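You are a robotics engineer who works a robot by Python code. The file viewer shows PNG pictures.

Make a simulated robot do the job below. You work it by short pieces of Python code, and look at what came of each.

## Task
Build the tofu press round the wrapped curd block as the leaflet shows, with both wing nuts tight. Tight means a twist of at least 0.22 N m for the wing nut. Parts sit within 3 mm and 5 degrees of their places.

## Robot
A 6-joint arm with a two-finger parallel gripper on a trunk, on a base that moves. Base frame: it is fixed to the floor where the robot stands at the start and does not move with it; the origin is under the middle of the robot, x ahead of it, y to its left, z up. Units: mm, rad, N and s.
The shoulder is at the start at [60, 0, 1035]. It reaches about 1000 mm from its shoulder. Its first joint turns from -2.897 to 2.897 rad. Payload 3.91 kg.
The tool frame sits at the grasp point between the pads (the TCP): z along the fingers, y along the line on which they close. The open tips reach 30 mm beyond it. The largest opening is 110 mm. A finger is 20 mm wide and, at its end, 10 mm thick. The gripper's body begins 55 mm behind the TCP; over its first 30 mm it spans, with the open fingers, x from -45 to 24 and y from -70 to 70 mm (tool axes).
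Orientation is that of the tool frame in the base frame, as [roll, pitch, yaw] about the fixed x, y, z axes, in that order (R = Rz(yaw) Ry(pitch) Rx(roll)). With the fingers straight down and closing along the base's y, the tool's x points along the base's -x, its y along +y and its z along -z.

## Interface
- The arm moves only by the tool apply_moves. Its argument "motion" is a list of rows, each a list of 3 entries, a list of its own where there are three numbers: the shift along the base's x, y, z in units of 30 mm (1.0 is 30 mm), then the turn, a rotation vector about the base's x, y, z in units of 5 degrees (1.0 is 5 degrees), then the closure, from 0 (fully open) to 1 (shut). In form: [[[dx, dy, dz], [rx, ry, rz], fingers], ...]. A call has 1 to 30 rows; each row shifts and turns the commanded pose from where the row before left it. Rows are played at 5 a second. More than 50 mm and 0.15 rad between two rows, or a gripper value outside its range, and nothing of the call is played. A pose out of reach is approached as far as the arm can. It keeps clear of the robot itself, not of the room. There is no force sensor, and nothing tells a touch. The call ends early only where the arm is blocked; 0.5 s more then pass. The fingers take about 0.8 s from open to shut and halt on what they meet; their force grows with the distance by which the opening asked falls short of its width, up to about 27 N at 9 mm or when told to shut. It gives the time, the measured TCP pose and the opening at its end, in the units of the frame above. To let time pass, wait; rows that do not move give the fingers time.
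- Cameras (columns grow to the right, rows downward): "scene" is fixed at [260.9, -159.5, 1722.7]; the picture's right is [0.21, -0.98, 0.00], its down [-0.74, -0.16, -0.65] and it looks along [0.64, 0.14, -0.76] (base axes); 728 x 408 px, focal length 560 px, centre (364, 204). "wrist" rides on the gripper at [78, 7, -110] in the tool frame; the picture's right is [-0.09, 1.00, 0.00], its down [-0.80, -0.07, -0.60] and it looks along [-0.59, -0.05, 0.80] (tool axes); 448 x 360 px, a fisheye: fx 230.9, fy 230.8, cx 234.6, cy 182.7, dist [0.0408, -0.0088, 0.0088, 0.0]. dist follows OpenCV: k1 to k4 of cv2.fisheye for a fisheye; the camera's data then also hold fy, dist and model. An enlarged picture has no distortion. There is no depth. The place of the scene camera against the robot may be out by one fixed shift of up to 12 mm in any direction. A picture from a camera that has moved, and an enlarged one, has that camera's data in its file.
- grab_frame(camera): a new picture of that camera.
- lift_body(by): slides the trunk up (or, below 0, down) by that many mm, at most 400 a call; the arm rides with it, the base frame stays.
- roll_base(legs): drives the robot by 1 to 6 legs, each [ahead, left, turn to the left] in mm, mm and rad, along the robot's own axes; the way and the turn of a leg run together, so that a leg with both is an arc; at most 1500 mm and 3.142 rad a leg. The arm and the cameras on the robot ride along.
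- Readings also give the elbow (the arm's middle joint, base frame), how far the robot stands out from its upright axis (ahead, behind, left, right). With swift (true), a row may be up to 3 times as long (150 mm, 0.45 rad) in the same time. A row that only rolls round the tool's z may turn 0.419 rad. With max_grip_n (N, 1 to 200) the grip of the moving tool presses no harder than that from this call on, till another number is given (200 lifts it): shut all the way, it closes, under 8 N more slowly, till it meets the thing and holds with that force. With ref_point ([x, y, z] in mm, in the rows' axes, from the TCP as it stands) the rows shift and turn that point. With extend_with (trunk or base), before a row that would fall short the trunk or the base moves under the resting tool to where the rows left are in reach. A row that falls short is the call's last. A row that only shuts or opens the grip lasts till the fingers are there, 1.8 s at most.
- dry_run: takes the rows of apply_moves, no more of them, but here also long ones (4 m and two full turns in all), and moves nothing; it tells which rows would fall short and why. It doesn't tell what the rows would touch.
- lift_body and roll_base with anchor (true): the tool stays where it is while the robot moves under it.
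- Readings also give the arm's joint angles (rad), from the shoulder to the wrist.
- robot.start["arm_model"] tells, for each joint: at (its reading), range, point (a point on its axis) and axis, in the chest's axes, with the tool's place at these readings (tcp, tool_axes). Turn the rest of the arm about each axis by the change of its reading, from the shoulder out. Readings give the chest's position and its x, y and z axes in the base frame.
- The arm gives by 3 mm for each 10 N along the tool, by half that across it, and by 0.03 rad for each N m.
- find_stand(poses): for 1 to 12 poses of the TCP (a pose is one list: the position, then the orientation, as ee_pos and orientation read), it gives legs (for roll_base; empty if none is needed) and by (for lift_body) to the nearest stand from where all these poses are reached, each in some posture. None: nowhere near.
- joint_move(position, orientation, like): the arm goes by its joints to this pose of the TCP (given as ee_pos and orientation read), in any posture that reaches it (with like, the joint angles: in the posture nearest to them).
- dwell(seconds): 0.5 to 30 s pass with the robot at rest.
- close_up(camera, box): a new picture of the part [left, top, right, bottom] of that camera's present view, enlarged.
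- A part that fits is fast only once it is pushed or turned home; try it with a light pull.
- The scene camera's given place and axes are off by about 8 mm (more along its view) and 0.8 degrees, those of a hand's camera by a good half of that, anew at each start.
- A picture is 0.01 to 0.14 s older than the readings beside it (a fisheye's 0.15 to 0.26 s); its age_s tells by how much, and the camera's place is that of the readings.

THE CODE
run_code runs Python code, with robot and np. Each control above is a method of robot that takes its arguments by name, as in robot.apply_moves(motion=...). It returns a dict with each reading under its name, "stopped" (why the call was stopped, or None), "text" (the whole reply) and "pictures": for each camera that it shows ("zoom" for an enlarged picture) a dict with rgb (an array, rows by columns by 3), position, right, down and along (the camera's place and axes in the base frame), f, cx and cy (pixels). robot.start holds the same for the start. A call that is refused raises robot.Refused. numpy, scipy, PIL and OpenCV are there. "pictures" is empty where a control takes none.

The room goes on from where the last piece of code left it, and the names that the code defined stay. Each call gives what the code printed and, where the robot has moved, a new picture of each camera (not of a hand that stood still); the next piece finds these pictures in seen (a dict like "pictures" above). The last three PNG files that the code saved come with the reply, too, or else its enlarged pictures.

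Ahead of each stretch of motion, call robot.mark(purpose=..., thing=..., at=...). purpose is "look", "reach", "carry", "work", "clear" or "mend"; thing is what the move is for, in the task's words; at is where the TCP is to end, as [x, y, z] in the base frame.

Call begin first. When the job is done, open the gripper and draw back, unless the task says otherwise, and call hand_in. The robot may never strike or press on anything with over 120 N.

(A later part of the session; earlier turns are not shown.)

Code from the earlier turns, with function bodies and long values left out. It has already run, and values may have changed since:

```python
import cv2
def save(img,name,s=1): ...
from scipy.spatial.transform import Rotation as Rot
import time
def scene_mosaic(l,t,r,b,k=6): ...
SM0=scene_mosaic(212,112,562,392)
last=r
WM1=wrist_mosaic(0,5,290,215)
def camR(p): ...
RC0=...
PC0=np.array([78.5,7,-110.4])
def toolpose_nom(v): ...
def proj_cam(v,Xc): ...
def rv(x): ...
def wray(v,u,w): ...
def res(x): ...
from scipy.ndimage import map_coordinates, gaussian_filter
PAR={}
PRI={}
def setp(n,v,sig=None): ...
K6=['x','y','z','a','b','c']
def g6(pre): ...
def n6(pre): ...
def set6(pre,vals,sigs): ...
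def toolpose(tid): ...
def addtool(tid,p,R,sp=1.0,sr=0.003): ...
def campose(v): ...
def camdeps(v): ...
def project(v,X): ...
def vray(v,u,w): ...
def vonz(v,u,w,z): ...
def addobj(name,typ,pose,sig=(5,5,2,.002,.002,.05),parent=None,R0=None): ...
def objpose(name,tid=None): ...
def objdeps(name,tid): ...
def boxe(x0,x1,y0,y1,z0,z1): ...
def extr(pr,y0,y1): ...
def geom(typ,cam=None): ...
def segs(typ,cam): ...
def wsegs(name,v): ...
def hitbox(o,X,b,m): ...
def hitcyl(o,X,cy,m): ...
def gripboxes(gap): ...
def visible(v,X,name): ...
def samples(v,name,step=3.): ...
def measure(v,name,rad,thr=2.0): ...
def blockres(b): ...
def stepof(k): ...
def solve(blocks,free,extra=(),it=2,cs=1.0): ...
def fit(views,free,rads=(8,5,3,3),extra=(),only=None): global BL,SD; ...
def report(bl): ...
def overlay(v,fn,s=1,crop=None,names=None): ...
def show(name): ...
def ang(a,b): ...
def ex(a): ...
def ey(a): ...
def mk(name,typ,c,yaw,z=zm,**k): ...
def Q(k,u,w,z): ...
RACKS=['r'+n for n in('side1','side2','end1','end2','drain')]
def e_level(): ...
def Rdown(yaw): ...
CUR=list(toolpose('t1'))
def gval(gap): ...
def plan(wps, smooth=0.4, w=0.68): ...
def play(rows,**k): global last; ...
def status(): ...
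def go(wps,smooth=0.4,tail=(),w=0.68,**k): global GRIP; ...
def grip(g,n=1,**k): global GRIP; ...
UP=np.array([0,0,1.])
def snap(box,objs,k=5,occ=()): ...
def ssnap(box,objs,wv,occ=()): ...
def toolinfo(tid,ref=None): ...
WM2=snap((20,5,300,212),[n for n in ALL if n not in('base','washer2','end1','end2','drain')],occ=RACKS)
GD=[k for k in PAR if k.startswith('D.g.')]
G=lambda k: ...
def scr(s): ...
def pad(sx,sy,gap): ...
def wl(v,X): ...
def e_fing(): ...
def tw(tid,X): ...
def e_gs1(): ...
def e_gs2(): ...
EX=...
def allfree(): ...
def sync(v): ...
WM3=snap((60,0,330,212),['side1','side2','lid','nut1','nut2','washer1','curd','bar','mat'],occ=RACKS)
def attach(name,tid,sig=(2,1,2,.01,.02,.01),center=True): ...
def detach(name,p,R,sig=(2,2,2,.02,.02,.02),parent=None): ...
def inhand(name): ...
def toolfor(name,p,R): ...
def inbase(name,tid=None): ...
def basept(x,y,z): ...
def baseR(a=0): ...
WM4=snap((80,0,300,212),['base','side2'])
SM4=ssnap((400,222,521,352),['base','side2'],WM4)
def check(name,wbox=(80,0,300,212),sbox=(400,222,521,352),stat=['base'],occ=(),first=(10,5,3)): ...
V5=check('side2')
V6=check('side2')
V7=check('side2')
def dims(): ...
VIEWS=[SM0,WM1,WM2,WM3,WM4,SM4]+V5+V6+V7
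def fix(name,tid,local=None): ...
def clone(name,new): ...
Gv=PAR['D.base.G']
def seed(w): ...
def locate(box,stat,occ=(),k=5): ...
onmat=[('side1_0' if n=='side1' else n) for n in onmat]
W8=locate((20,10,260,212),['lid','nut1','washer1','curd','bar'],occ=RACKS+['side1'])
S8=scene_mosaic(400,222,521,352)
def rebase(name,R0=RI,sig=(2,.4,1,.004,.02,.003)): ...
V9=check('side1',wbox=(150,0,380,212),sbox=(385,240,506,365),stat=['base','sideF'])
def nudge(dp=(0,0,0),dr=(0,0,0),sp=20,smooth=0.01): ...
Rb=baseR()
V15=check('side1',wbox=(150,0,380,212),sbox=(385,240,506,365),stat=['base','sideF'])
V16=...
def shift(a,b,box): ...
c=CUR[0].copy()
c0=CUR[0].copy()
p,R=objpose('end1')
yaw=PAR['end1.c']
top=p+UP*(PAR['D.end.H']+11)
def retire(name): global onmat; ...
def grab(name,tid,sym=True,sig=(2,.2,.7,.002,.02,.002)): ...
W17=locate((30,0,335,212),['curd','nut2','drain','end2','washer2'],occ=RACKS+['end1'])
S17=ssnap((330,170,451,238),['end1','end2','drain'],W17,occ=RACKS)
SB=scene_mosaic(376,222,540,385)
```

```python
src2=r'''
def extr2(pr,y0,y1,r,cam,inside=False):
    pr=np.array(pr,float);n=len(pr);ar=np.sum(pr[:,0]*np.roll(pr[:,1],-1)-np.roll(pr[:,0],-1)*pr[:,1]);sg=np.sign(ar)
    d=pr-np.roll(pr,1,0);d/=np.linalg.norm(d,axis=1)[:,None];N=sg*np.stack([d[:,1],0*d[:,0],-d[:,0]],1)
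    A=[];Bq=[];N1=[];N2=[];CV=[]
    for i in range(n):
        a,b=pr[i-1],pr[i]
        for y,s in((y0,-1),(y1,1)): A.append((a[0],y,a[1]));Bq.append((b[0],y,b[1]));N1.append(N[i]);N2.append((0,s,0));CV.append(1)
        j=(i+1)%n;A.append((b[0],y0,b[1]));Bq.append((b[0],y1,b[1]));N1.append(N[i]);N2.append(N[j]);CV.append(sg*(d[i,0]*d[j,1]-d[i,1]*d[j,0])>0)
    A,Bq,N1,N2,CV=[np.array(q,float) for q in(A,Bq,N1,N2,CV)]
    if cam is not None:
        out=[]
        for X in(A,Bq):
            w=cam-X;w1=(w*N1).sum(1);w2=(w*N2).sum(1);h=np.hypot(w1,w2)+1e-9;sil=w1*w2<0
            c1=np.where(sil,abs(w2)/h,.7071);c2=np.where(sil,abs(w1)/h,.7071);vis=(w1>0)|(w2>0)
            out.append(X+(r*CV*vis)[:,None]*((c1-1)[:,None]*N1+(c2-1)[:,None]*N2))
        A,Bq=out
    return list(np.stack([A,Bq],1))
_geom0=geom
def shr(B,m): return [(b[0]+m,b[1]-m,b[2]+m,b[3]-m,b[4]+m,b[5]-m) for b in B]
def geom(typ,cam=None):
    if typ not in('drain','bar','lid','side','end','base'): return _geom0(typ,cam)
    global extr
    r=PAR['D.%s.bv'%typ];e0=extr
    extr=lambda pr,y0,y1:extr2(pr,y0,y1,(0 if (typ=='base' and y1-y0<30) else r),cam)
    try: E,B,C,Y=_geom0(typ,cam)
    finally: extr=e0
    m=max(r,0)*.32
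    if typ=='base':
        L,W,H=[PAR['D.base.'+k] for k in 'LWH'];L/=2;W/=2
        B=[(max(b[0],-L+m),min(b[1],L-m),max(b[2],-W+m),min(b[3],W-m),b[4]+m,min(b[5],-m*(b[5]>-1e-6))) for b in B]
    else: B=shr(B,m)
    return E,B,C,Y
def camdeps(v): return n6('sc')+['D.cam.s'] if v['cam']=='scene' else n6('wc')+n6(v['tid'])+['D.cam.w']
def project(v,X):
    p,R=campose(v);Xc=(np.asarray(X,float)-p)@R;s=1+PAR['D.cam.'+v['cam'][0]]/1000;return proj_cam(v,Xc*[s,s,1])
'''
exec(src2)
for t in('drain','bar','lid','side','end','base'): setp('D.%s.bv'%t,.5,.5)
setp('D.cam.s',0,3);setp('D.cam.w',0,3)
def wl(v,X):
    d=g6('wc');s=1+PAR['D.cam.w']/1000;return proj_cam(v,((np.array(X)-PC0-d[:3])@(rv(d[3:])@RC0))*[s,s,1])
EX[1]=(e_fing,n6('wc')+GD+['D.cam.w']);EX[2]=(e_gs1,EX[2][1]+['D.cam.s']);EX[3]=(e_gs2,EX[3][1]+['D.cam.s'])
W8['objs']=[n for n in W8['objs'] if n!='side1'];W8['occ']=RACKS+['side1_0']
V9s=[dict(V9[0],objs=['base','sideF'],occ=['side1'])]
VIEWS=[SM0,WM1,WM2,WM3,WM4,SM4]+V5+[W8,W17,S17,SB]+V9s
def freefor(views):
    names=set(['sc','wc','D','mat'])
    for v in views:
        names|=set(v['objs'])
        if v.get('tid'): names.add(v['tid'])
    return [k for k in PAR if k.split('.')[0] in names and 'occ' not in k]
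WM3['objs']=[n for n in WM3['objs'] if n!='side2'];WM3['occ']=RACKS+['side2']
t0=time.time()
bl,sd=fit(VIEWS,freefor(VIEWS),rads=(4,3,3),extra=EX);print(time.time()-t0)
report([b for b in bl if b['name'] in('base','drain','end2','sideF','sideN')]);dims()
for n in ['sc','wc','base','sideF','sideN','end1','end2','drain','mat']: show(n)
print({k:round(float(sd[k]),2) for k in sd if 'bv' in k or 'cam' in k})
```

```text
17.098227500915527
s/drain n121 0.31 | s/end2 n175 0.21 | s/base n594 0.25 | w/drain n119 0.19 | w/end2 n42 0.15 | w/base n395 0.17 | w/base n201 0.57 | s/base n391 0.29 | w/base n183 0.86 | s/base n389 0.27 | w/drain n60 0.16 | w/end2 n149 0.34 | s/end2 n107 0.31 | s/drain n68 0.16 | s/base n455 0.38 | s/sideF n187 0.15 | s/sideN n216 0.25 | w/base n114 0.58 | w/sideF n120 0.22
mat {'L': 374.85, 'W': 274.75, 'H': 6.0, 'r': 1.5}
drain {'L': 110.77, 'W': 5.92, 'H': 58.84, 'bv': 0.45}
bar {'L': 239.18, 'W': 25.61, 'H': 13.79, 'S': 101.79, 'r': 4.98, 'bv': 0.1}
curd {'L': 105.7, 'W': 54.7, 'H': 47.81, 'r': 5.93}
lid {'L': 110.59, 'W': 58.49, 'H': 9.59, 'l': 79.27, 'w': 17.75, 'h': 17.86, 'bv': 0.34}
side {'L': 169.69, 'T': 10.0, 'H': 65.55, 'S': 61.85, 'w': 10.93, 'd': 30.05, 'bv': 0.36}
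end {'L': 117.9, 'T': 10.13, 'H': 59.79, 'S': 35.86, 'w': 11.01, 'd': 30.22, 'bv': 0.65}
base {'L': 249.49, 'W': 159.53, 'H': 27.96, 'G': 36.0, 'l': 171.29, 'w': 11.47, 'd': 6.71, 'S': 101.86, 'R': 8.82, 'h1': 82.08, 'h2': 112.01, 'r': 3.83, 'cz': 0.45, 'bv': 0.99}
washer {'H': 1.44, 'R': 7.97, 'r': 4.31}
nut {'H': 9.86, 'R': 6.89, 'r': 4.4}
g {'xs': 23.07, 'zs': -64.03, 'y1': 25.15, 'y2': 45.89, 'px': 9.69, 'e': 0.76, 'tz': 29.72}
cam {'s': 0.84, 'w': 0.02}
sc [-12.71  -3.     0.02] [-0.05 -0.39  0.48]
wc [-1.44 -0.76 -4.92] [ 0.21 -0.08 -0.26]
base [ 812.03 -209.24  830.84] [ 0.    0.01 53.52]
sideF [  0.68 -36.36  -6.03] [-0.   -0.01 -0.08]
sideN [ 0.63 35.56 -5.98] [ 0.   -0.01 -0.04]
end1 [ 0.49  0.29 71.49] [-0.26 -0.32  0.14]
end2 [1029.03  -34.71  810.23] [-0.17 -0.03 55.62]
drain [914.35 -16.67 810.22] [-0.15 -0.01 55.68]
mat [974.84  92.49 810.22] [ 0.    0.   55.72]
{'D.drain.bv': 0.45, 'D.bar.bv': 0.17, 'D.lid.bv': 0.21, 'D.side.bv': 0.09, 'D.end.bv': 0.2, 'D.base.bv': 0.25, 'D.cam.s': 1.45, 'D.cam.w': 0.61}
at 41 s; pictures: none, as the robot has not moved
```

```python
toolinfo(W17['tid'])
p17,R17=toolpose(W17['tid']);CUR[0]=CUR[0]+0.7*(p17-CUR[0]);CUR[1]=rv(0.5*Rot.from_matrix(R17@CUR[1].T).as_rotvec())@CUR[1]
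Sx=PAR['D.side.S'];OX,OY=0.65,-0.4
pt,Rt=toolfor('end1',basept(OX+Sx,OY,63),baseR(np.pi/2))
c0=CUR[0].copy();R0=CUR[1].copy()
def Rmix(Ra,Rb_,f): return rv(f*Rot.from_matrix(Rb_@Ra.T).as_rotvec())@Ra
robot.mark(purpose='carry',thing='end wall',at=(pt-UP*63).tolist())
mid=np.r_[(c0[:2]*.75+pt[:2]*.25),1032]
go([(c0+UP*20,None,None,70),(c0+UP*80,None,None,170),(mid,Rmix(R0,Rt,.3),None,200),(np.r_[pt[:2],1035],Rmix(R0,Rt,.97),None,200),(pt+UP*45,Rt,None,120),(pt+UP*15,None,None,120),(pt,None,None,50)],tail=[1,1])
V18=check('end1',wbox=(120,0,380,212),sbox=(385,215,506,340),stat=['base','sideF','sideN'])
overlay(V18[1],'o1.png',1);overlay(V18[0],'o2.png',.7)
```

```text
t17 vis [986.87  -5.99 881.56] vis-cmd [-1.05  0.62  0.71] [-0.21  0.06  0.  ]  camread-cmd [-1.59  1.28 -0.82] [-0.13 -0.    0.01]
t 45.6 ee [ 850.7 -160.   963.5] ee-cmd [ 1.09 -0.75 -1.82] rot [ 0.   -0.18 -0.02] gap 9.0 q [0.098, 0.71, 0.0, 1.389, -0.005, 1.033, -0.042]
w/base n192 0.49 | w/sideF n77 0.17 | w/sideN n104 0.27 | w/end1 n60 0.22 | s/base n213 0.52 | s/sideF n116 0.19 | s/sideN n170 0.19 | s/end1 n131 0.26
t18 vis [ 849.38 -160.58  963.54] vis-cmd [-0.23 -1.33 -1.78] [-0.09 -0.06  0.06]  camread-cmd [ 0.9  -0.86 -1.11] [0.05 0.11 0.11]
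end1 [ 0.14  0.1  71.55] [-0.08  0.19  0.01]
in base (array([61.05, -1.48, 61.16]), array([ 0.2 ,  0.62, 89.92]))
at 46 s; pictures: scene, wrist, o1.png, o2.png
```

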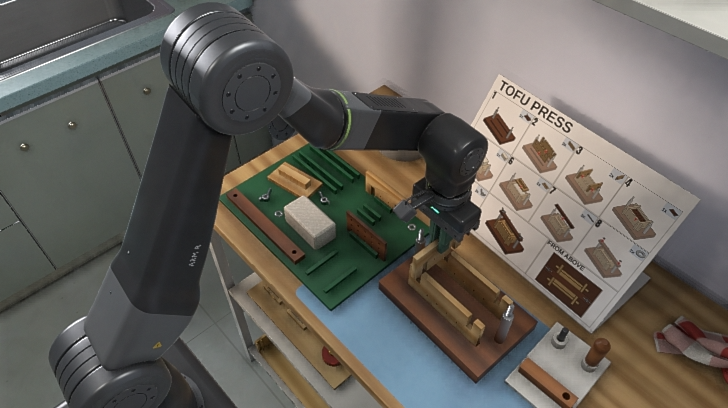

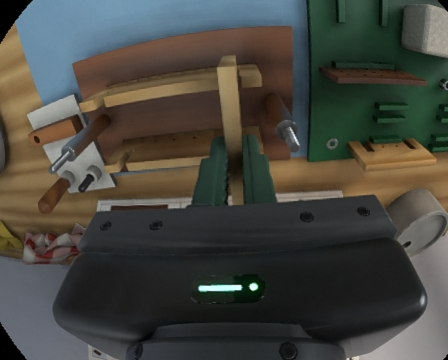

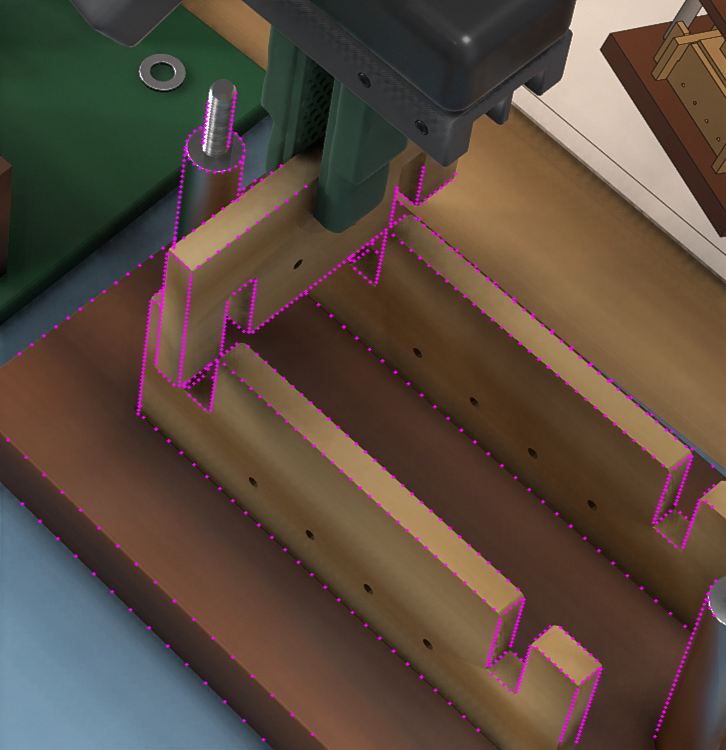

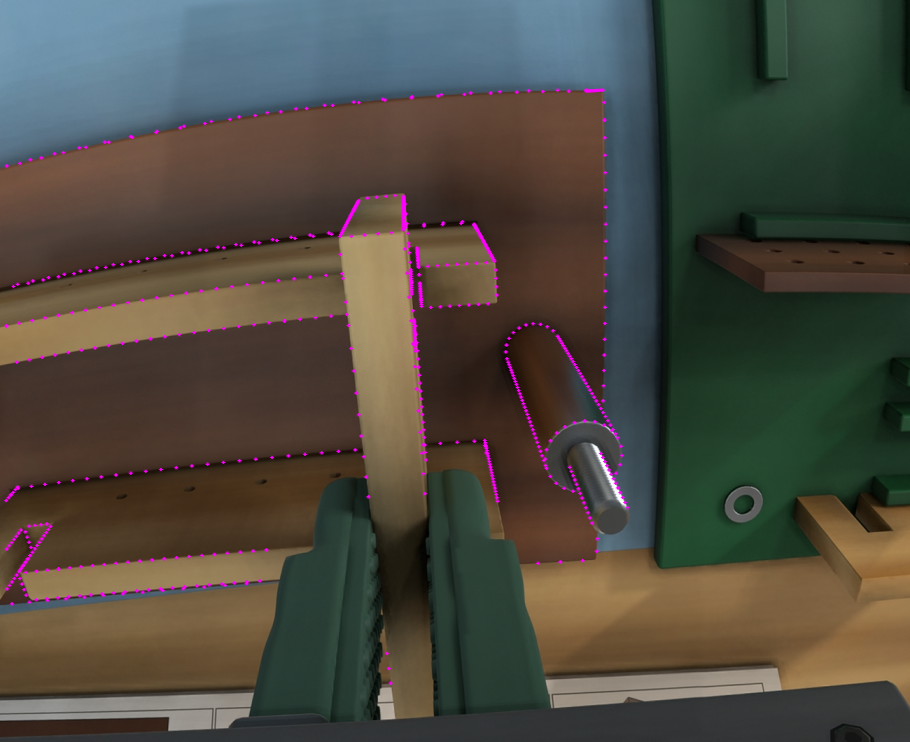

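```python
sync(V18[0])
pt,Rt=toolfor('end1',basept(OX+Sx,OY,61),baseR(np.pi/2))
go([(pt,Rt,None,5),(pt-UP*6,None,None,15)],smooth=.2,tail=[1])
V19=check('end1',wbox=(120,0,330,212),sbox=(385,215,506,340),stat=['base','sideF','sideN'])
save(V19[1]['rgb'][100:500,100:500],'o1.png')
```

```text
t 46.9 ee [ 849.9 -158.4  959.3] ee-cmd [0.07 1.04 1.92] rot [ 0.11 -0.25 -0.05] gap 9.0 q [0.096, 0.717, 0.0, 1.389, 0.002, 1.033, -0.044]
w/base n190 0.38 | w/sideF n70 0.22 | w/sideN n100 0.30 | w/end1 n60 0.39 | s/base n209 0.48 | s/sideF n118 0.19 | s/sideN n176 0.29 | s/end1 n130 0.23
t19 vis [ 850.13 -158.82  958.3 ] vis-cmd [0.3  0.62 0.92] [-0.02 -0.25 -0.08]  camread-cmd [0.86 1.16 1.28] [ 0.09 -0.19 -0.13]
end1 [ 0.56  0.11 70.79] [-0.05 -0.05  0.01]
in base (array([63.36, -0.12, 56.68]), array([-0.1 , -0.03, 89.92]))
at 47 s; pictures: scene, wrist, o1.png
```

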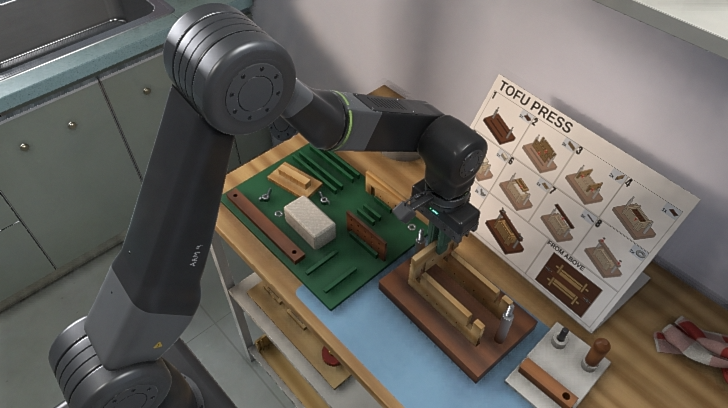

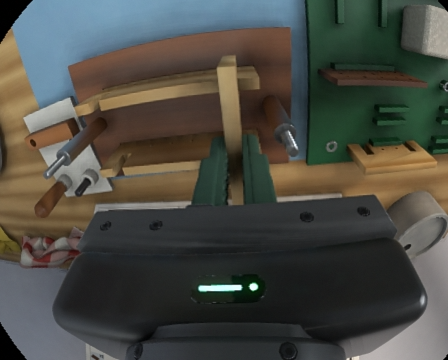

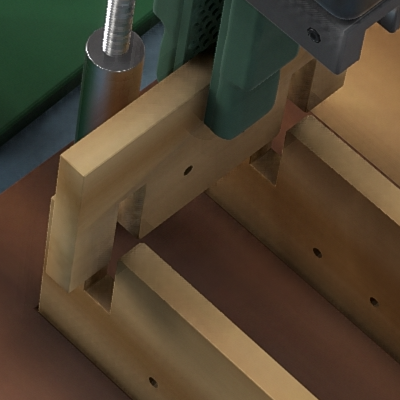

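```python
c=CUR[0].copy();d=Rb@np.array([-.7,-.2,0])
go([(c+d-UP*4,None,None,20),(c+d-UP*24,None,None,50),(c+d-UP*32,None,None,20)],smooth=.2)
V20=check('end1',wbox=(120,0,330,212),sbox=(385,215,506,340),stat=['base','sideF','sideN'])
save(V20[1]['rgb'][100:500,100:500],'o1.png')
```

```text
t 48.6 ee [ 850.7 -158.7  926.2] ee-cmd [1.12 1.42 0.82] rot [ 0.17 -0.16 -0.05] gap 9.0 q [0.098, 0.768, 0.0, 1.412, 0.002, 0.963, -0.045]
w/base n181 0.51 | w/sideF n38 0.28 | w/sideN n93 0.44 | w/end1 n61 0.33 | s/base n173 0.36 | s/sideF n94 1.44 | s/sideN n169 1.41 | s/end1 n96 0.33
t20 vis [ 850.13 -159.34  926.8 ] vis-cmd [0.56 0.79 1.42] [ 0.07 -0.12 -0.08]  camread-cmd [0.08 0.74 0.75] [ 0.08 -0.05 -0.11]
end1 [ 0.55  0.07 72.07] [-0.08 -0.15 -0.01]
in base (array([62.9 , -0.24, 23.9 ]), array([-0.14, -0.29, 89.9 ]))
at 49 s; pictures: scene, wrist, o1.png
```

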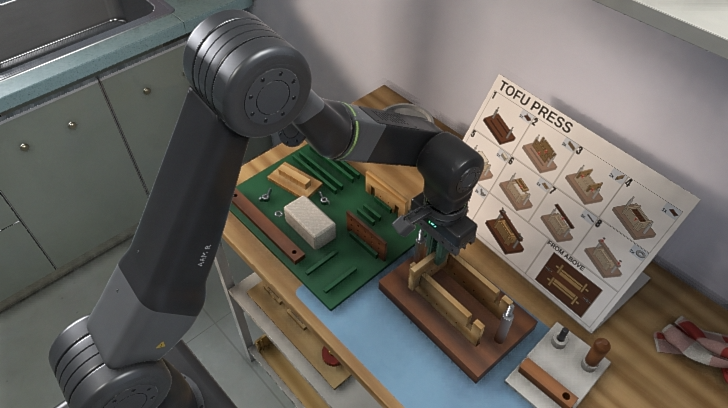

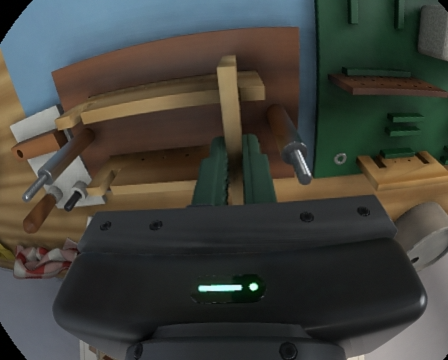

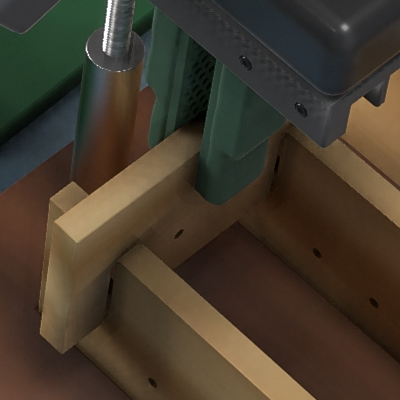

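```python
c=CUR[0].copy();d=Rb@np.array([-.4,-.1,0])
robot.mark(purpose='work',thing='end wall',at=(c-UP*24).tolist())
go([(c+d-UP*20,None,None,50),(c+d-UP*32,None,None,25)],smooth=.2)
def check2(name,wbox,sbox,loose,occ=()):
    vs=check(name,wbox,sbox,stat=['base']+loose,occ=occ)
    for n in loose:
        for k in K6: PRI[n+'.'+k]=(PAR[n+'.'+k],PRI[n+'.'+k][1])
    fit(vs,n6(vs[0]['tid'])+n6(name)+sum([n6(n) for n in loose],[]),rads=(4,3));report(BL)
    for n in loose: show(n)
    print('in base',inbase(name,vs[0]['tid']));return vs
V21=check2('end1',(120,0,330,212),(385,215,506,340),['sideF','sideN'])
save(V21[1]['rgb'][100:500,100:500],'o1.png')
```

```text
t 50.1 ee [ 850.2 -159.5  902.2] ee-cmd [0.78 1.   8.82] rot [ 0.04 -0.34 -0.05] gap 9.0 q [0.099, 0.813, 0.0, 1.417, 0.002, 0.909, -0.047]
w/base n165 0.51 | w/sideN n74 0.22 | w/end1 n59 0.36 | s/base n148 0.49 | s/sideF n82 0.44 | s/sideN n178 1.00 | s/end1 n95 0.20
t21 vis [ 849.68 -160.52  901.99] vis-cmd [ 0.26 -0.02  8.61] [-0.13 -0.22 -0.08]  camread-cmd [1.16 0.09 8.78] [-0.13 -0.19 -0.05]
end1 [ 0.42  0.06 71.13] [-0.    0.07  0.02]
in base (array([61.54, -0.96,  0.03]), array([ 0.05,  0.13, 89.93]))
w/base n165 0.58 | w/sideF n2 0.90 | w/sideN n86 0.28 | w/end1 n59 0.36 | s/base n149 0.50 | s/sideF n84 0.15 | s/sideN n179 0.27 | s/end1 n95 0.22
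sideF [ -0.13 -36.49  -6.04] [-0.   -0.01 -0.2 ]
sideN [ 0.1  35.5  -5.96] [ 0.01 -0.   -0.06]
in base (array([61.55, -0.98, -0.03]), array([ 0.06,  0.1 , 89.94]))
at 50 s; pictures: scene, wrist, o1.png
```

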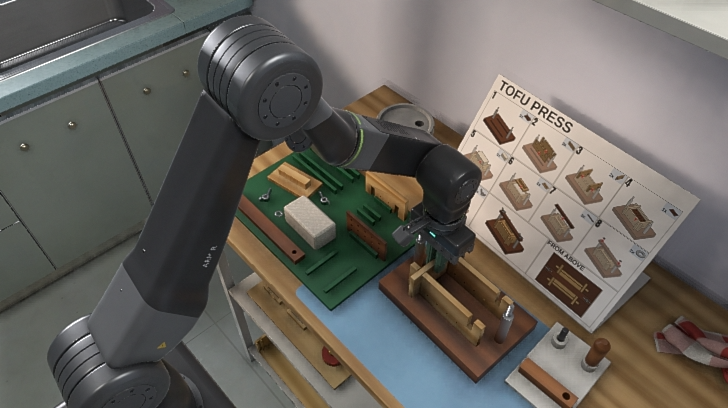

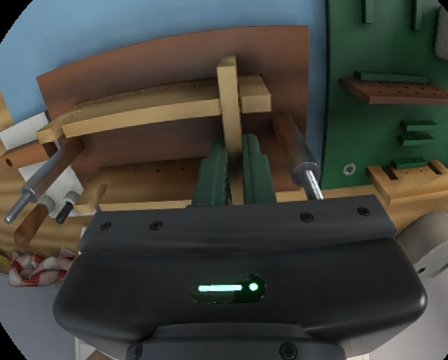

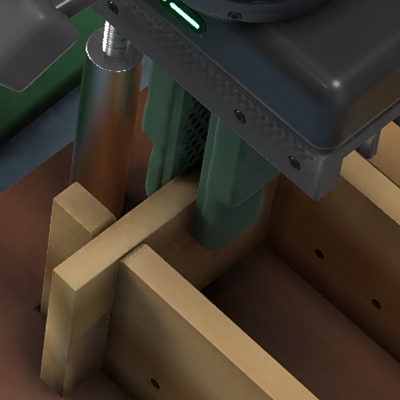

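```python
clone('end1','endP');fix('endP',V21[0]['tid'])
c=CUR[0].copy()
robot.mark(purpose='clear',thing='end wall',at=(c+UP*40).tolist())
go([(c+UP*8,None,None,40)],smooth=.01,tail=[gval(19)])
c0=CUR[0].copy();R0=CUR[1].copy()
p,R=objpose('end2');yaw=PAR['end2.c'];top=p+UP*(PAR['D.end.H']+11);Rt=Rdown(yaw)
robot.mark(purpose='reach',thing='end wall',at=top.tolist())
go([(c0+UP*30,None,None,120),(c0+UP*100,None,None,220),(np.r_[c0[:2]*.45+top[:2]*.55,1000],Rmix(R0,Rt,.55),gval(26),235),(top+UP*60,Rt,None,200),(top+UP*18,None,None,120),(top,None,gval(20),70)],tail=[gval(20),1.0])
retire('end2')
W22=locate((30,0,335,212),['curd','nut2','drain','washer2'],occ=RACKS+['end2'])
grab('end2',W22['tid']);W22['objs'].append('end2');W22['occ']=RACKS
S22=ssnap((330,165,451,233),['end2','drain'],W22,occ=RACKS)
fit([W22,S22],n6('end2')+n6(W22['tid']),rads=(8,5,3,3));report(BL);show('end2');toolinfo(W22['tid'])
SB2=scene_mosaic(376,222,540,385);SB2['objs']=['base','sideF','sideN','endP']
for n,y in(('sideF',-Gv),('sideN',Gv)): set6(n,[0,y-.4,-6,0,0,0],[1,.6,.1,.002,.0005,.005])
set6('endP',[61.7,-.7,0,0,0,np.pi/2],[1,1,.1,.002,.0005,.005])
fit([SB2],n6('sideF')+n6('sideN')+n6('endP'),rads=(4,3,3));report(BL);show('sideF');show('sideN');show('endP')
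save(SB2['rgb'],'o1.png',.5)
```

```text
t 51.3 ee [ 851.8 -160.   900.5] ee-cmd [ 2.38  0.5  -0.88] rot [ 0.06 -0.22 -0.05] gap 18.5 q [0.098, 0.81, 0.0, 1.422, 0.0, 0.908, -0.045]
t 56.2 ee [1031.5  -32.3  881.1] ee-cmd [2.47 2.41 0.09] rot [ 0.08  0.12 -0.33] gap 9.1 q [-0.251, 0.967, 0.0, 1.162, 0.0, 1.012, 1.841]
w/curd n61 0.16 | w/nut2 n60 0.65 | w/drain n58 0.17
t22 vis [1029.59  -33.96  881.08] vis-cmd [0.56 0.75 0.07] [ 0.05  0.12 -0.33]  camread-cmd [ 1.24 -0.02  0.6 ] [ 0.17  0.1  -0.21]
w/curd n61 0.19 | w/nut2 n61 0.36 | w/drain n58 0.26 | w/washer2 n1 0.02 | w/end2 n53 0.23 | s/end2 n134 0.21 | s/drain n59 0.27
end2 [-0.81 -0.02 71.21] [ 0.1  -0.19  0.18]
t22 vis [1029.83  -33.77  881.12] vis-cmd [0.8  0.94 0.11] [-0.02  0.17 -0.25]  camread-cmd [ 1.24 -0.02  0.6 ] [ 0.17  0.1  -0.21]
s/base n444 0.40 | s/sideF n159 0.16 | s/sideN n196 0.20 | s/endP n146 0.13
sideF [ -0.11 -36.38  -5.99] [ 0.02 -0.   -0.1 ]
sideN [ 0.03 35.48 -5.99] [ 0.02 -0.01 -0.1 ]
endP [61.62 -0.83 -0.  ] [-0.01 -0.   89.91]
at 56 s; pictures: scene, wrist, o1.png
```

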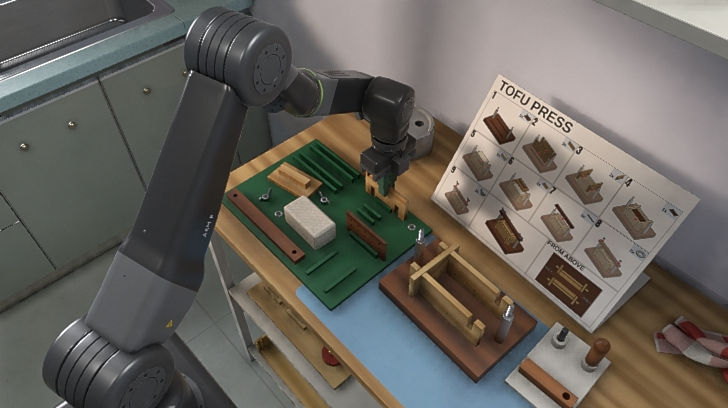

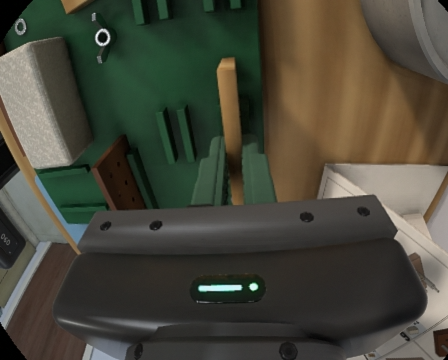

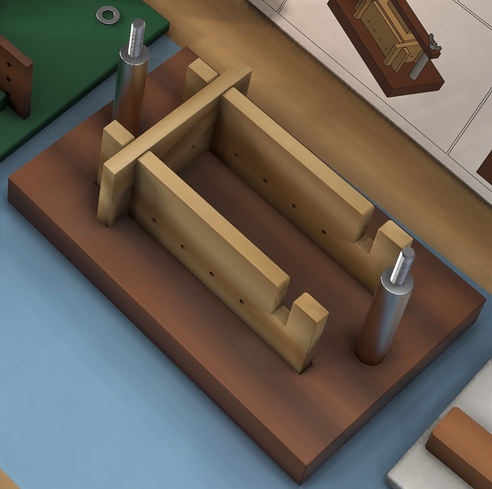

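```python
CUR[0]=CUR[0]+np.array([.4,.5,.5]);CUR[1]=rv(np.radians([0,-.08,-.1]))@CUR[1]
for k,vv in (('y',.08),('a',-.001),('c',.0003)): setp('end2.'+k,vv,PRI['end2.'+k][1])
pt,Rt=toolfor('end2',basept(-Sx,-.35,62.5),baseR(np.pi/2-.0017))
c0=CUR[0].copy();R0=CUR[1].copy()
robot.mark(purpose='carry',thing='end wall',at=(pt-UP*62).tolist())
def mixp(a,b,f,z): return np.r_[a[:2]*(1-f)+b[:2]*f,z]
go([(c0+UP*20,None,None,70),(c0+UP*80,None,None,170),(mixp(c0,pt,.2,1034),Rmix(R0,Rt,.27),None,220),(mixp(c0,pt,.8,1036),Rmix(R0,Rt,.85),None,220),(pt+UP*35,Rt,None,160),(pt+UP*12,None,None,100),(pt,None,None,50)],tail=[1,1])
V23=check('end2',wbox=(140,0,380,212),sbox=(430,255,551,385),stat=['base','sideF','sideN','endP'])
overlay(V23[1],'o1.png',.8)
```

```text
t 61.3 ee [ 776.6 -257.6  963.5] ee-cmd [ 1.9   0.96 -1.05] rot [ 0.2   0.02 -0.05] gap 9.1 q [0.321, 0.77, 0.0, 1.271, 0.002, 1.098, -0.267]
w/base n194 0.80 | w/sideF n84 0.26 | w/sideN n125 0.84 | w/endP n137 0.36 | w/end2 n50 0.75 | s/base n242 0.48 | s/sideF n37 0.32 | s/sideN n116 0.29 | s/endP n20 0.12 | s/end2 n104 0.30
t23 vis [ 774.14 -258.7   964.97] vis-cmd [-0.57 -0.14  0.41] [ 0.08 -0.03 -0.12]  camread-cmd [0.36 0.66 0.8 ] [ 0.27  0.08 -0.08]
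end2 [-0.14  0.5  68.83] [-0.11 -0.42 -0.02]
in base (array([-61.77,   0.73,  65.29]), array([-0.15, -0.25, 89.74]))
at 61 s; pictures: scene, wrist, o1.png
```

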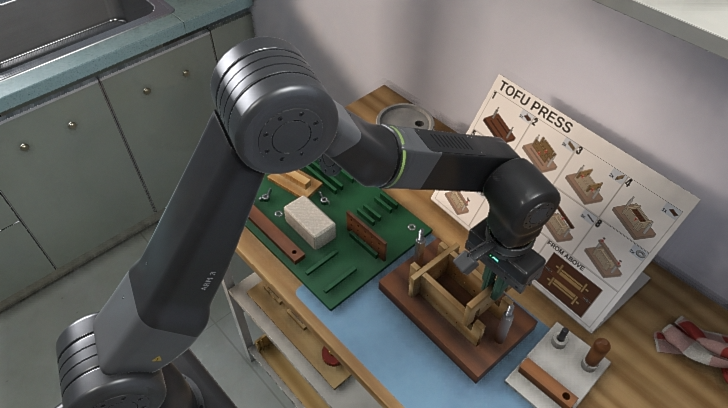

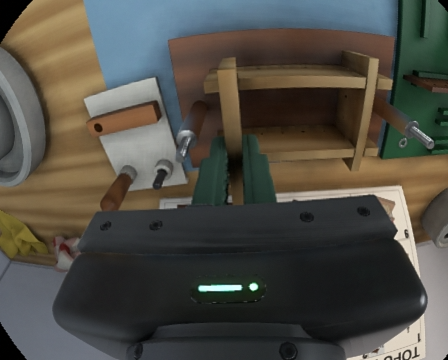

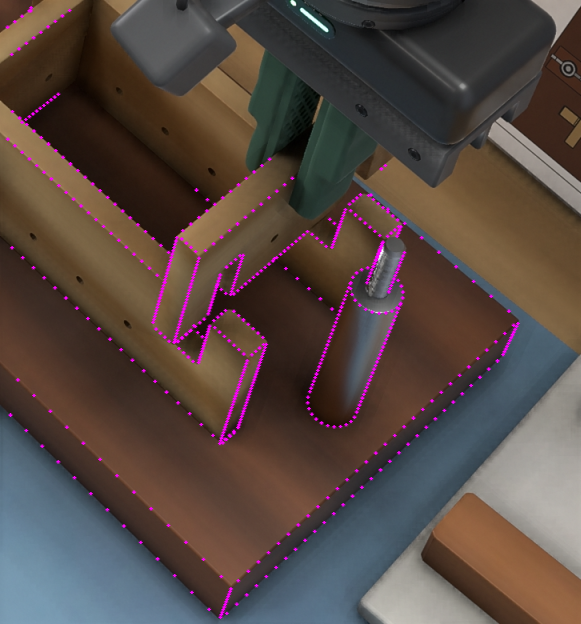

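```python
set6('end2',[-.6,.08,71.0,-.001,np.radians(-.1),.0003],[.4,.1,.3,.001,.004,.001])
fit(V23,n6(V23[0]['tid'])+n6('end2'),rads=(6,4,3,3));report(BL);toolinfo(V23[0]['tid']);show('end2');print(inbase('end2',V23[0]['tid']))
overlay(V23[0],'o1.png',1)
```

```text
w/base n194 0.85 | w/sideF n84 0.36 | w/sideN n122 0.93 | w/endP n136 0.76 | w/end2 n44 0.62 | s/base n242 0.48 | s/sideF n37 0.32 | s/sideN n116 0.29 | s/endP n20 0.12 | s/end2 n106 0.56
t23 vis [ 774.18 -258.37  965.27] vis-cmd [-0.53  0.19  0.72] [-0.03  0.02 -0.19]  camread-cmd [0.36 0.66 0.8 ] [ 0.27  0.08 -0.08]
end2 [-0.51  0.31 69.98] [-0.05 -0.3  -0.03]
(array([-61.83,   0.49,  64.45]), array([ 0.04, -0.1 , 89.67]))
at 61 s; pictures: o1.png
```

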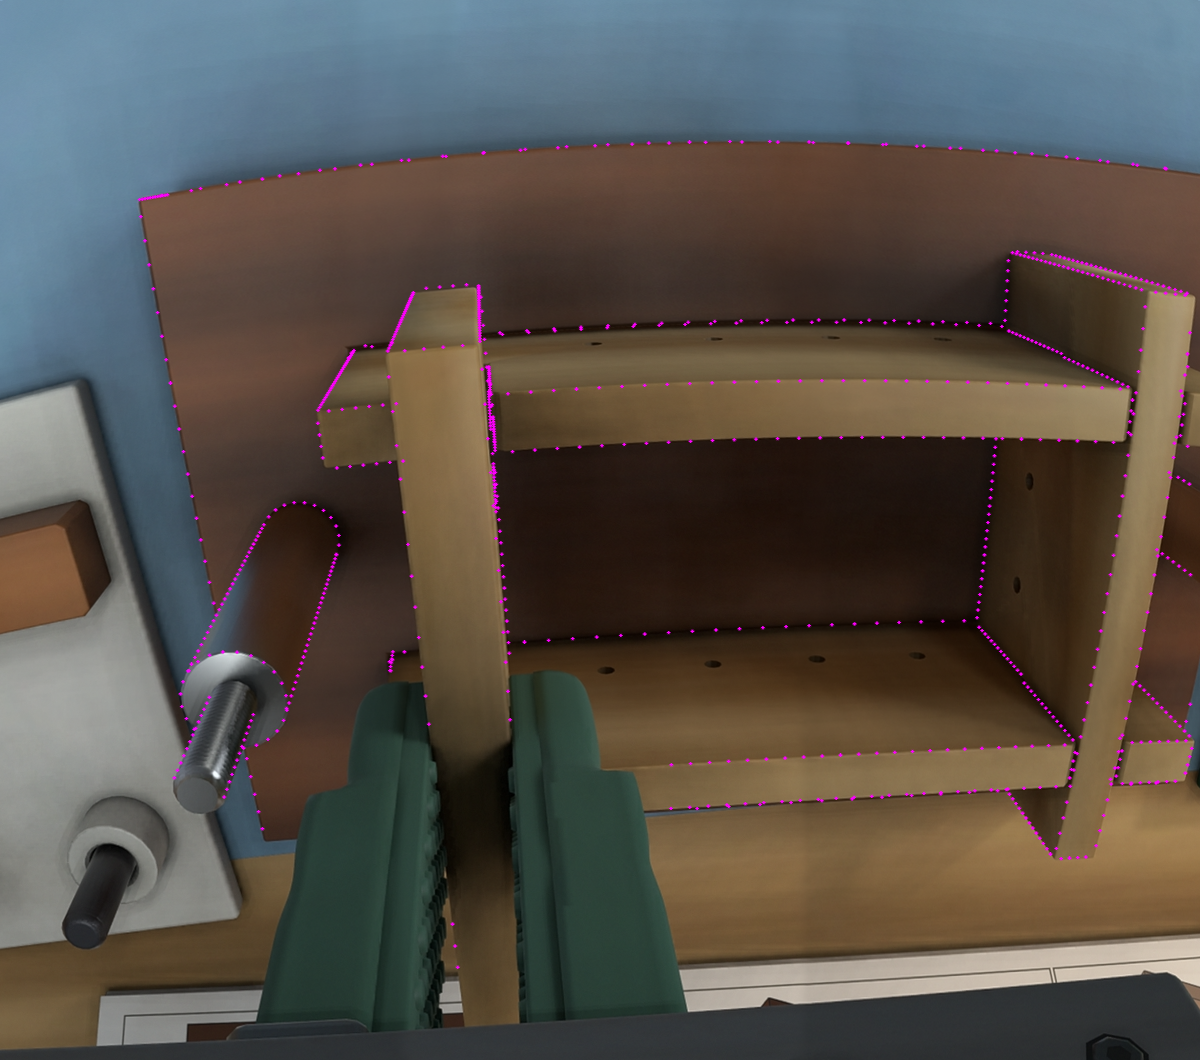

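```python
for n,vals in(('sideF',[.68,-36.36,-6,0,0,-.0014]),('sideN',[.63,35.56,-6,0,0,-.0007])):
    clone(n,n+'_a');set6(n+'_a',vals,[1,.6,.3,.001,.0005,.005])
for v in [SB]+V9s+V18+V19: v['objs']=[(n+'_a' if n in('sideF','sideN') else n) for n in v['objs']]
for n in('sideF','sideN'): PRI[n+'.z']=(-6,.3);PRI[n+'.a']=(0,.001)
PRI['base.a']=(0,.0005);PRI['base.b']=(0,.0005)
VIEWS=[SM0,WM1,WM2,WM3,WM4,SM4,W8,W17,S17,SB,SB2,W22,S22]+V9s+V18+V19+V23
t0=time.time()
bl,sd=fit(VIEWS,freefor(VIEWS),rads=(4,3,3),extra=EX);print(time.time()-t0)
report([b for b in bl if b['v'] is V23[0] or b['v'] is V23[1] or b['v'] is SB2 or b['v'] is V18[0]]);dims()
for n in ['sc','wc','base','sideF','sideN','endP','end1','end2','drain','mat']: show(n)
toolinfo(V23[0]['tid']);print(inbase('end2',V23[0]['tid']))
```

```text
27.940848112106323
s/base n443 0.28 | s/sideF n159 0.25 | s/sideN n196 0.26 | s/endP n145 0.29 | w/base n192 0.36 | w/sideF_a n78 0.08 | w/sideN_a n104 0.36 | w/end1 n60 0.25 | w/base n194 0.63 | w/sideF n83 0.42 | w/sideN n127 0.76 | w/endP n136 0.62 | w/end2 n42 0.37 | s/base n243 0.39 | s/sideF n36 0.15 | s/sideN n116 0.33 | s/endP n20 0.27 | s/end2 n107 0.53
mat {'L': 374.85, 'W': 274.75, 'H': 6.0, 'r': 1.5}
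drain {'L': 110.71, 'W': 5.97, 'H': 58.65, 'bv': 0.55}
bar {'L': 238.9, 'W': 25.57, 'H': 13.71, 'S': 101.68, 'r': 4.97, 'bv': 0.04}
curd {'L': 105.55, 'W': 54.65, 'H': 47.66, 'r': 5.88}
lid {'L': 110.43, 'W': 58.35, 'H': 9.52, 'l': 79.13, 'w': 17.66, 'h': 17.83, 'bv': 0.22}
side {'L': 169.58, 'T': 10.07, 'H': 65.47, 'S': 61.82, 'w': 10.9, 'd': 30.21, 'bv': 0.47}
end {'L': 117.83, 'T': 10.05, 'H': 59.6, 'S': 35.9, 'w': 11.1, 'd': 30.19, 'bv': 0.46}
base {'L': 249.41, 'W': 159.63, 'H': 28.0, 'G': 35.98, 'l': 171.12, 'w': 11.66, 'd': 6.84, 'S': 101.75, 'R': 8.84, 'h1': 81.92, 'h2': 111.99, 'r': 3.91, 'cz': 0.66, 'bv': 1.33}
washer {'H': 1.4, 'R': 7.96, 'r': 4.31}
nut {'H': 9.84, 'R': 6.87, 'r': 4.4}
g {'xs': 23.12, 'zs': -63.39, 'y1': 25.14, 'y2': 45.87, 'px': 9.68, 'e': 0.68, 'tz': 30.15}
cam {'s': 1.44, 'w': 1.01}
sc [-12.46  -2.67  -0.72] [-0.08 -0.41  0.49]
wc [-1.3  -0.73 -4.25] [ 0.23 -0.15 -0.25]
base [ 812.48 -209.03  830.67] [ 0.03 -0.01 53.54]
sideF [ -0.13 -36.39  -5.92] [-0.   -0.01 -0.12]
sideN [ 0.   35.52 -6.01] [-0.01 -0.01 -0.11]
endP [61.66 -0.97  0.03] [ 0.01  0.01 89.96]
end1 [ 0.22  0.12 71.69] [-0.13  0.07  0.01]
end2 [-0.75  0.23 70.61] [-0.05 -0.2   0.01]
drain [914.66 -16.62 810.02] [-0.13  0.   55.7 ]
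mat [974.84  92.49 810.03] [ 0.    0.   55.72]
t23 vis [ 774.62 -257.99  965.74] vis-cmd [-0.09  0.58  1.18] [ 0.01  0.07 -0.2 ]  camread-cmd [0.36 0.66 0.8 ] [ 0.27  0.08 -0.08]
(array([-61.76,   0.48,  64.47]), array([ 0.05, -0.04, 89.68]))
at 61 s; pictures: none, as the robot has not moved
```

```python
Rb=baseR();c=CUR[0].copy();d=Rb@np.array([-.1,-.65,0])
go([(c+d-UP*3,rv([0,0,np.radians(.17)])@CUR[1],None,12),(c+d-UP*9,None,None,20)],smooth=.2)
dz=last['ee_pos'][2]-CUR[0][2]
if dz<3.2:
    go([(c+d-UP*31,None,None,50),(c+d-UP*39.5,None,None,20)],smooth=.2,tail=[1])
V24=check2('end2',(140,0,380,212),(430,255,551,385),['sideF','sideN','endP'])
save(V24[1]['rgb'][150:600,100:600],'o1.png')
```

```text
t 62.4 ee [ 776.5 -258.1  955.8] ee-cmd [1.33 0.93 0.25] rot [ 0.2   0.02 -0.22] gap 9.1 q [0.321, 0.784, 0.0, 1.276, 0.003, 1.08, -0.267]
t 64.0 ee [ 777.3 -258.7  924.7] ee-cmd [ 2.13  0.33 -0.35] rot [ 0.27  0.11 -0.28] gap 9.1 q [0.321, 0.831, 0.0, 1.292, 0.002, 1.021, -0.267]
w/base n172 0.47 | w/sideF n10 1.95 | w/sideN n54 1.95 | w/endP n65 0.43 | w/end2 n58 0.47 | s/base n231 0.32 | s/sideF n13 0.24 | s/sideN n71 1.95 | s/endP n22 0.26 | s/end2 n92 0.54
t24 vis [ 776.4  -258.97  926.56] vis-cmd [1.23 0.06 1.51] [ 0.27  0.21 -0.16]  camread-cmd [ 1.57 -0.3   0.39] [ 0.23  0.21 -0.21]
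end2 [-1.29 -0.02 71.75] [-0.03  0.11  0.01]
in base (array([-61.59,  -1.76,  24.15]), array([-0.05, -0.  , 89.89]))
w/base n173 0.38 | w/sideF n10 1.67 | w/sideN n53 1.66 | w/endP n65 0.40 | w/end2 n58 0.47 | s/base n231 0.32 | s/sideF n14 0.27 | s/sideN n71 1.81 | s/endP n22 0.10 | s/end2 n92 0.47
sideF [ -0.5  -36.16  -6.12] [-0.   -0.01 -0.36]
sideN [-0.09 35.59 -5.84] [ 0.02 -0.   -0.11]
endP [61.64 -1.14  0.01] [-0.01  0.01 89.93]
in base (array([-61.62,  -1.8 ,  24.12]), array([-0.05, -0.03, 89.85]))
at 64 s; pictures: scene, wrist, o1.png
```

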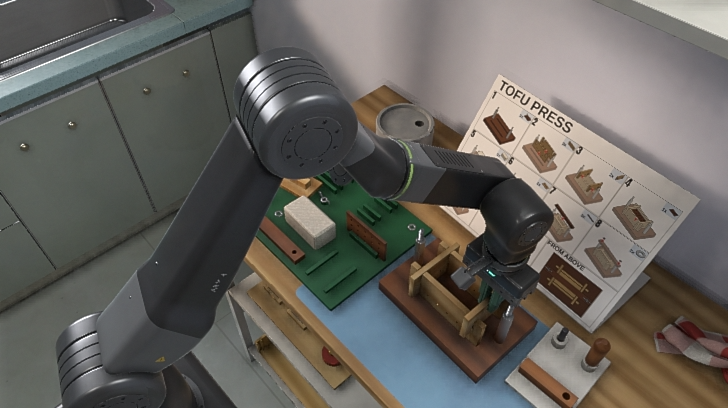

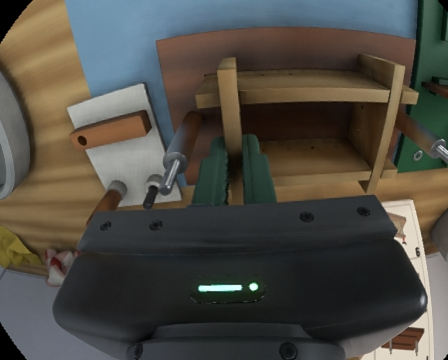

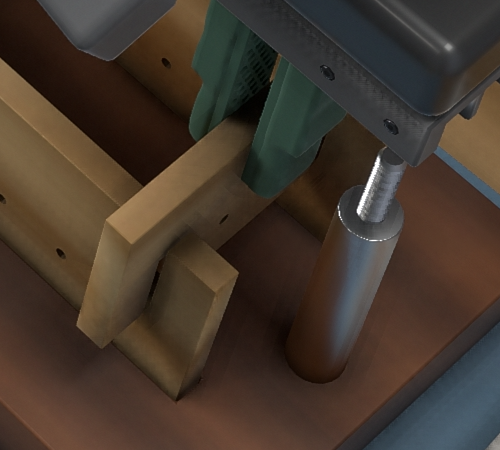

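```python
c=CUR[0].copy();d=Rb@np.array([-.2,1.1,0])
robot.mark(purpose='work',thing='end wall',at=(c-UP*24).tolist())
go([(c+d-UP*5,rv(np.radians([-.1,-.1,.05]))@CUR[1],None,25),(c+d-UP*20,None,None,50),(c+d-UP*31.5,None,None,25)],smooth=.2,tail=[1])
for n,y in(('sideF',-Gv),('sideN',Gv)): set6(n,[0,y-.4,-6,0,0,0],[1,.6,.3,.01,.002,.005])
V25=check2('end2',(140,0,380,212),(430,255,551,385),['sideF','sideN','endP'])
save(V25[1]['rgb'][150:600,100:600],'o1.png')
```

```text
t 65.5 ee [ 775.3 -257.9  902.3] ee-cmd [1.14 0.64 8.75] rot [-0.23  0.09  0.01] gap 9.1 q [0.319, 0.862, 0.0, 1.314, -0.003, 0.958, -0.271]
w/base n159 0.51 | w/sideF n12 1.30 | w/sideN n106 0.51 | w/endP n31 0.96 | w/end2 n44 0.54 | s/base n204 0.41 | s/sideF n9 0.83 | s/sideN n82 1.38 | s/endP n29 1.91 | s/end2 n81 0.17
t25 vis [ 775.49 -257.69  901.85] vis-cmd [1.33 0.85 8.3 ] [0.03 0.16 0.07]  camread-cmd [0.99 0.53 8.23] [-0.14  0.3   0.05]
end2 [-1.06  0.17 70.91] [-0.05 -0.07 -0.03]
in base (array([-61.13,  -0.45,   0.28]), array([ 0.12,  0.14, 90.13]))
w/base n160 0.46 | w/sideF n12 1.61 | w/sideN n104 0.18 | w/endP n30 0.47 | w/end2 n51 0.54 | s/base n204 0.41 | s/sideF n9 0.52 | s/sideN n81 0.36 | s/endP n29 0.13 | s/end2 n81 0.14
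sideF [  0.03 -36.1   -5.89] [ 0.09 -0.02 -0.02]
sideN [ 0.29 35.85 -5.76] [ 0.18  0.02 -0.06]
endP [62.22 -1.1   0.  ] [ 0.03  0.   89.92]
in base (array([-61.05,  -0.43,   0.27]), array([ 0.1 ,  0.19, 90.14]))
at 66 s; pictures: scene, wrist, o1.png
```

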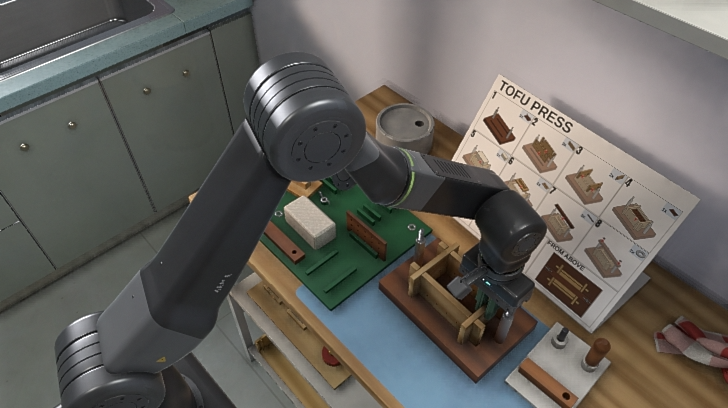

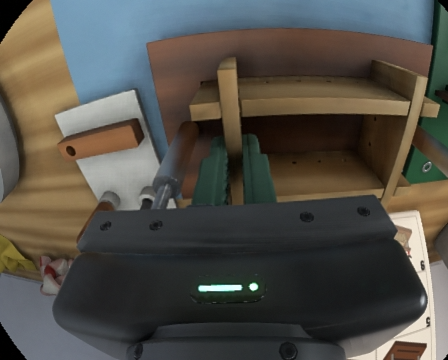

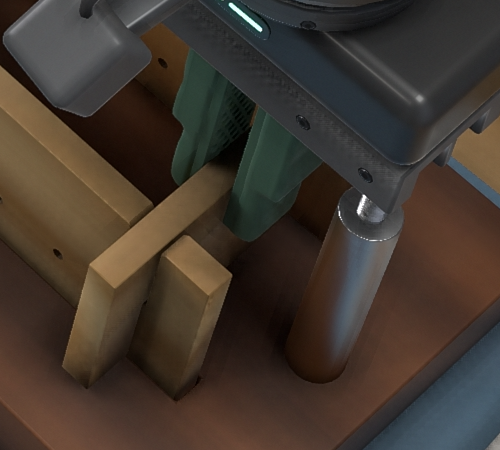

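```python
clone('end2','endM');fix('endM',V25[0]['tid'])
c=CUR[0].copy()
robot.mark(purpose='clear',thing='end wall',at=(c+UP*40).tolist())
go([(c+UP*8,None,None,40)],smooth=.01,tail=[gval(19)])
CUR[0]=CUR[0]+np.array([.9,.6,.5])
c0=CUR[0].copy();R0=CUR[1].copy()
p,R=objpose('drain');yaw=PAR['drain.c'];top=p+UP*(PAR['D.drain.H']+18);Rt=Rdown(yaw)
robot.mark(purpose='reach',thing='drain plate',at=top.tolist())
go([(c0+UP*30,None,None,120),(mixp(c0,top,.1,985),Rmix(R0,Rt,.1),None,220),(mixp(c0,top,.72,998),Rmix(R0,Rt,.7),gval(24),235),(top+UP*55,Rt,None,200),(top+UP*16,None,None,120),(top,None,gval(17),70)],tail=[gval(17),1.0])
retire('drain')
W26=locate((60,0,335,212),['curd','washer2','bar'],occ=RACKS+['drain'])
save(W26['rgb'],'o1.png',.5)
```

```text
t 66.6 ee [ 777.4 -256.7  901.6] ee-cmd [3.24 1.84 0.05] rot [-0.14  0.02  0.01] gap 19.2 q [0.318, 0.857, 0.0, 1.321, -0.003, 0.956, -0.269]
t 71.6 ee [914.9 -16.9 887.1] ee-cmd [ 0.24 -0.28  0.42] rot [-0.03  0.06 -0.12] gap 4.9 q [-0.208, 0.778, 0.0, 1.55, 0.0, 0.812, 1.794]
w/curd n55 0.44 | w/washer2 n4 0.43 | w/bar n51 0.29
t26 vis [915.06 -16.26 886.52] vis-cmd [ 0.4   0.36 -0.16] [ 0.14  0.02 -0.06]  camread-cmd [0.91 0.43 0.1 ] [0.22 0.02 0.02]
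at 72 s; pictures: scene, wrist, o1.png
```

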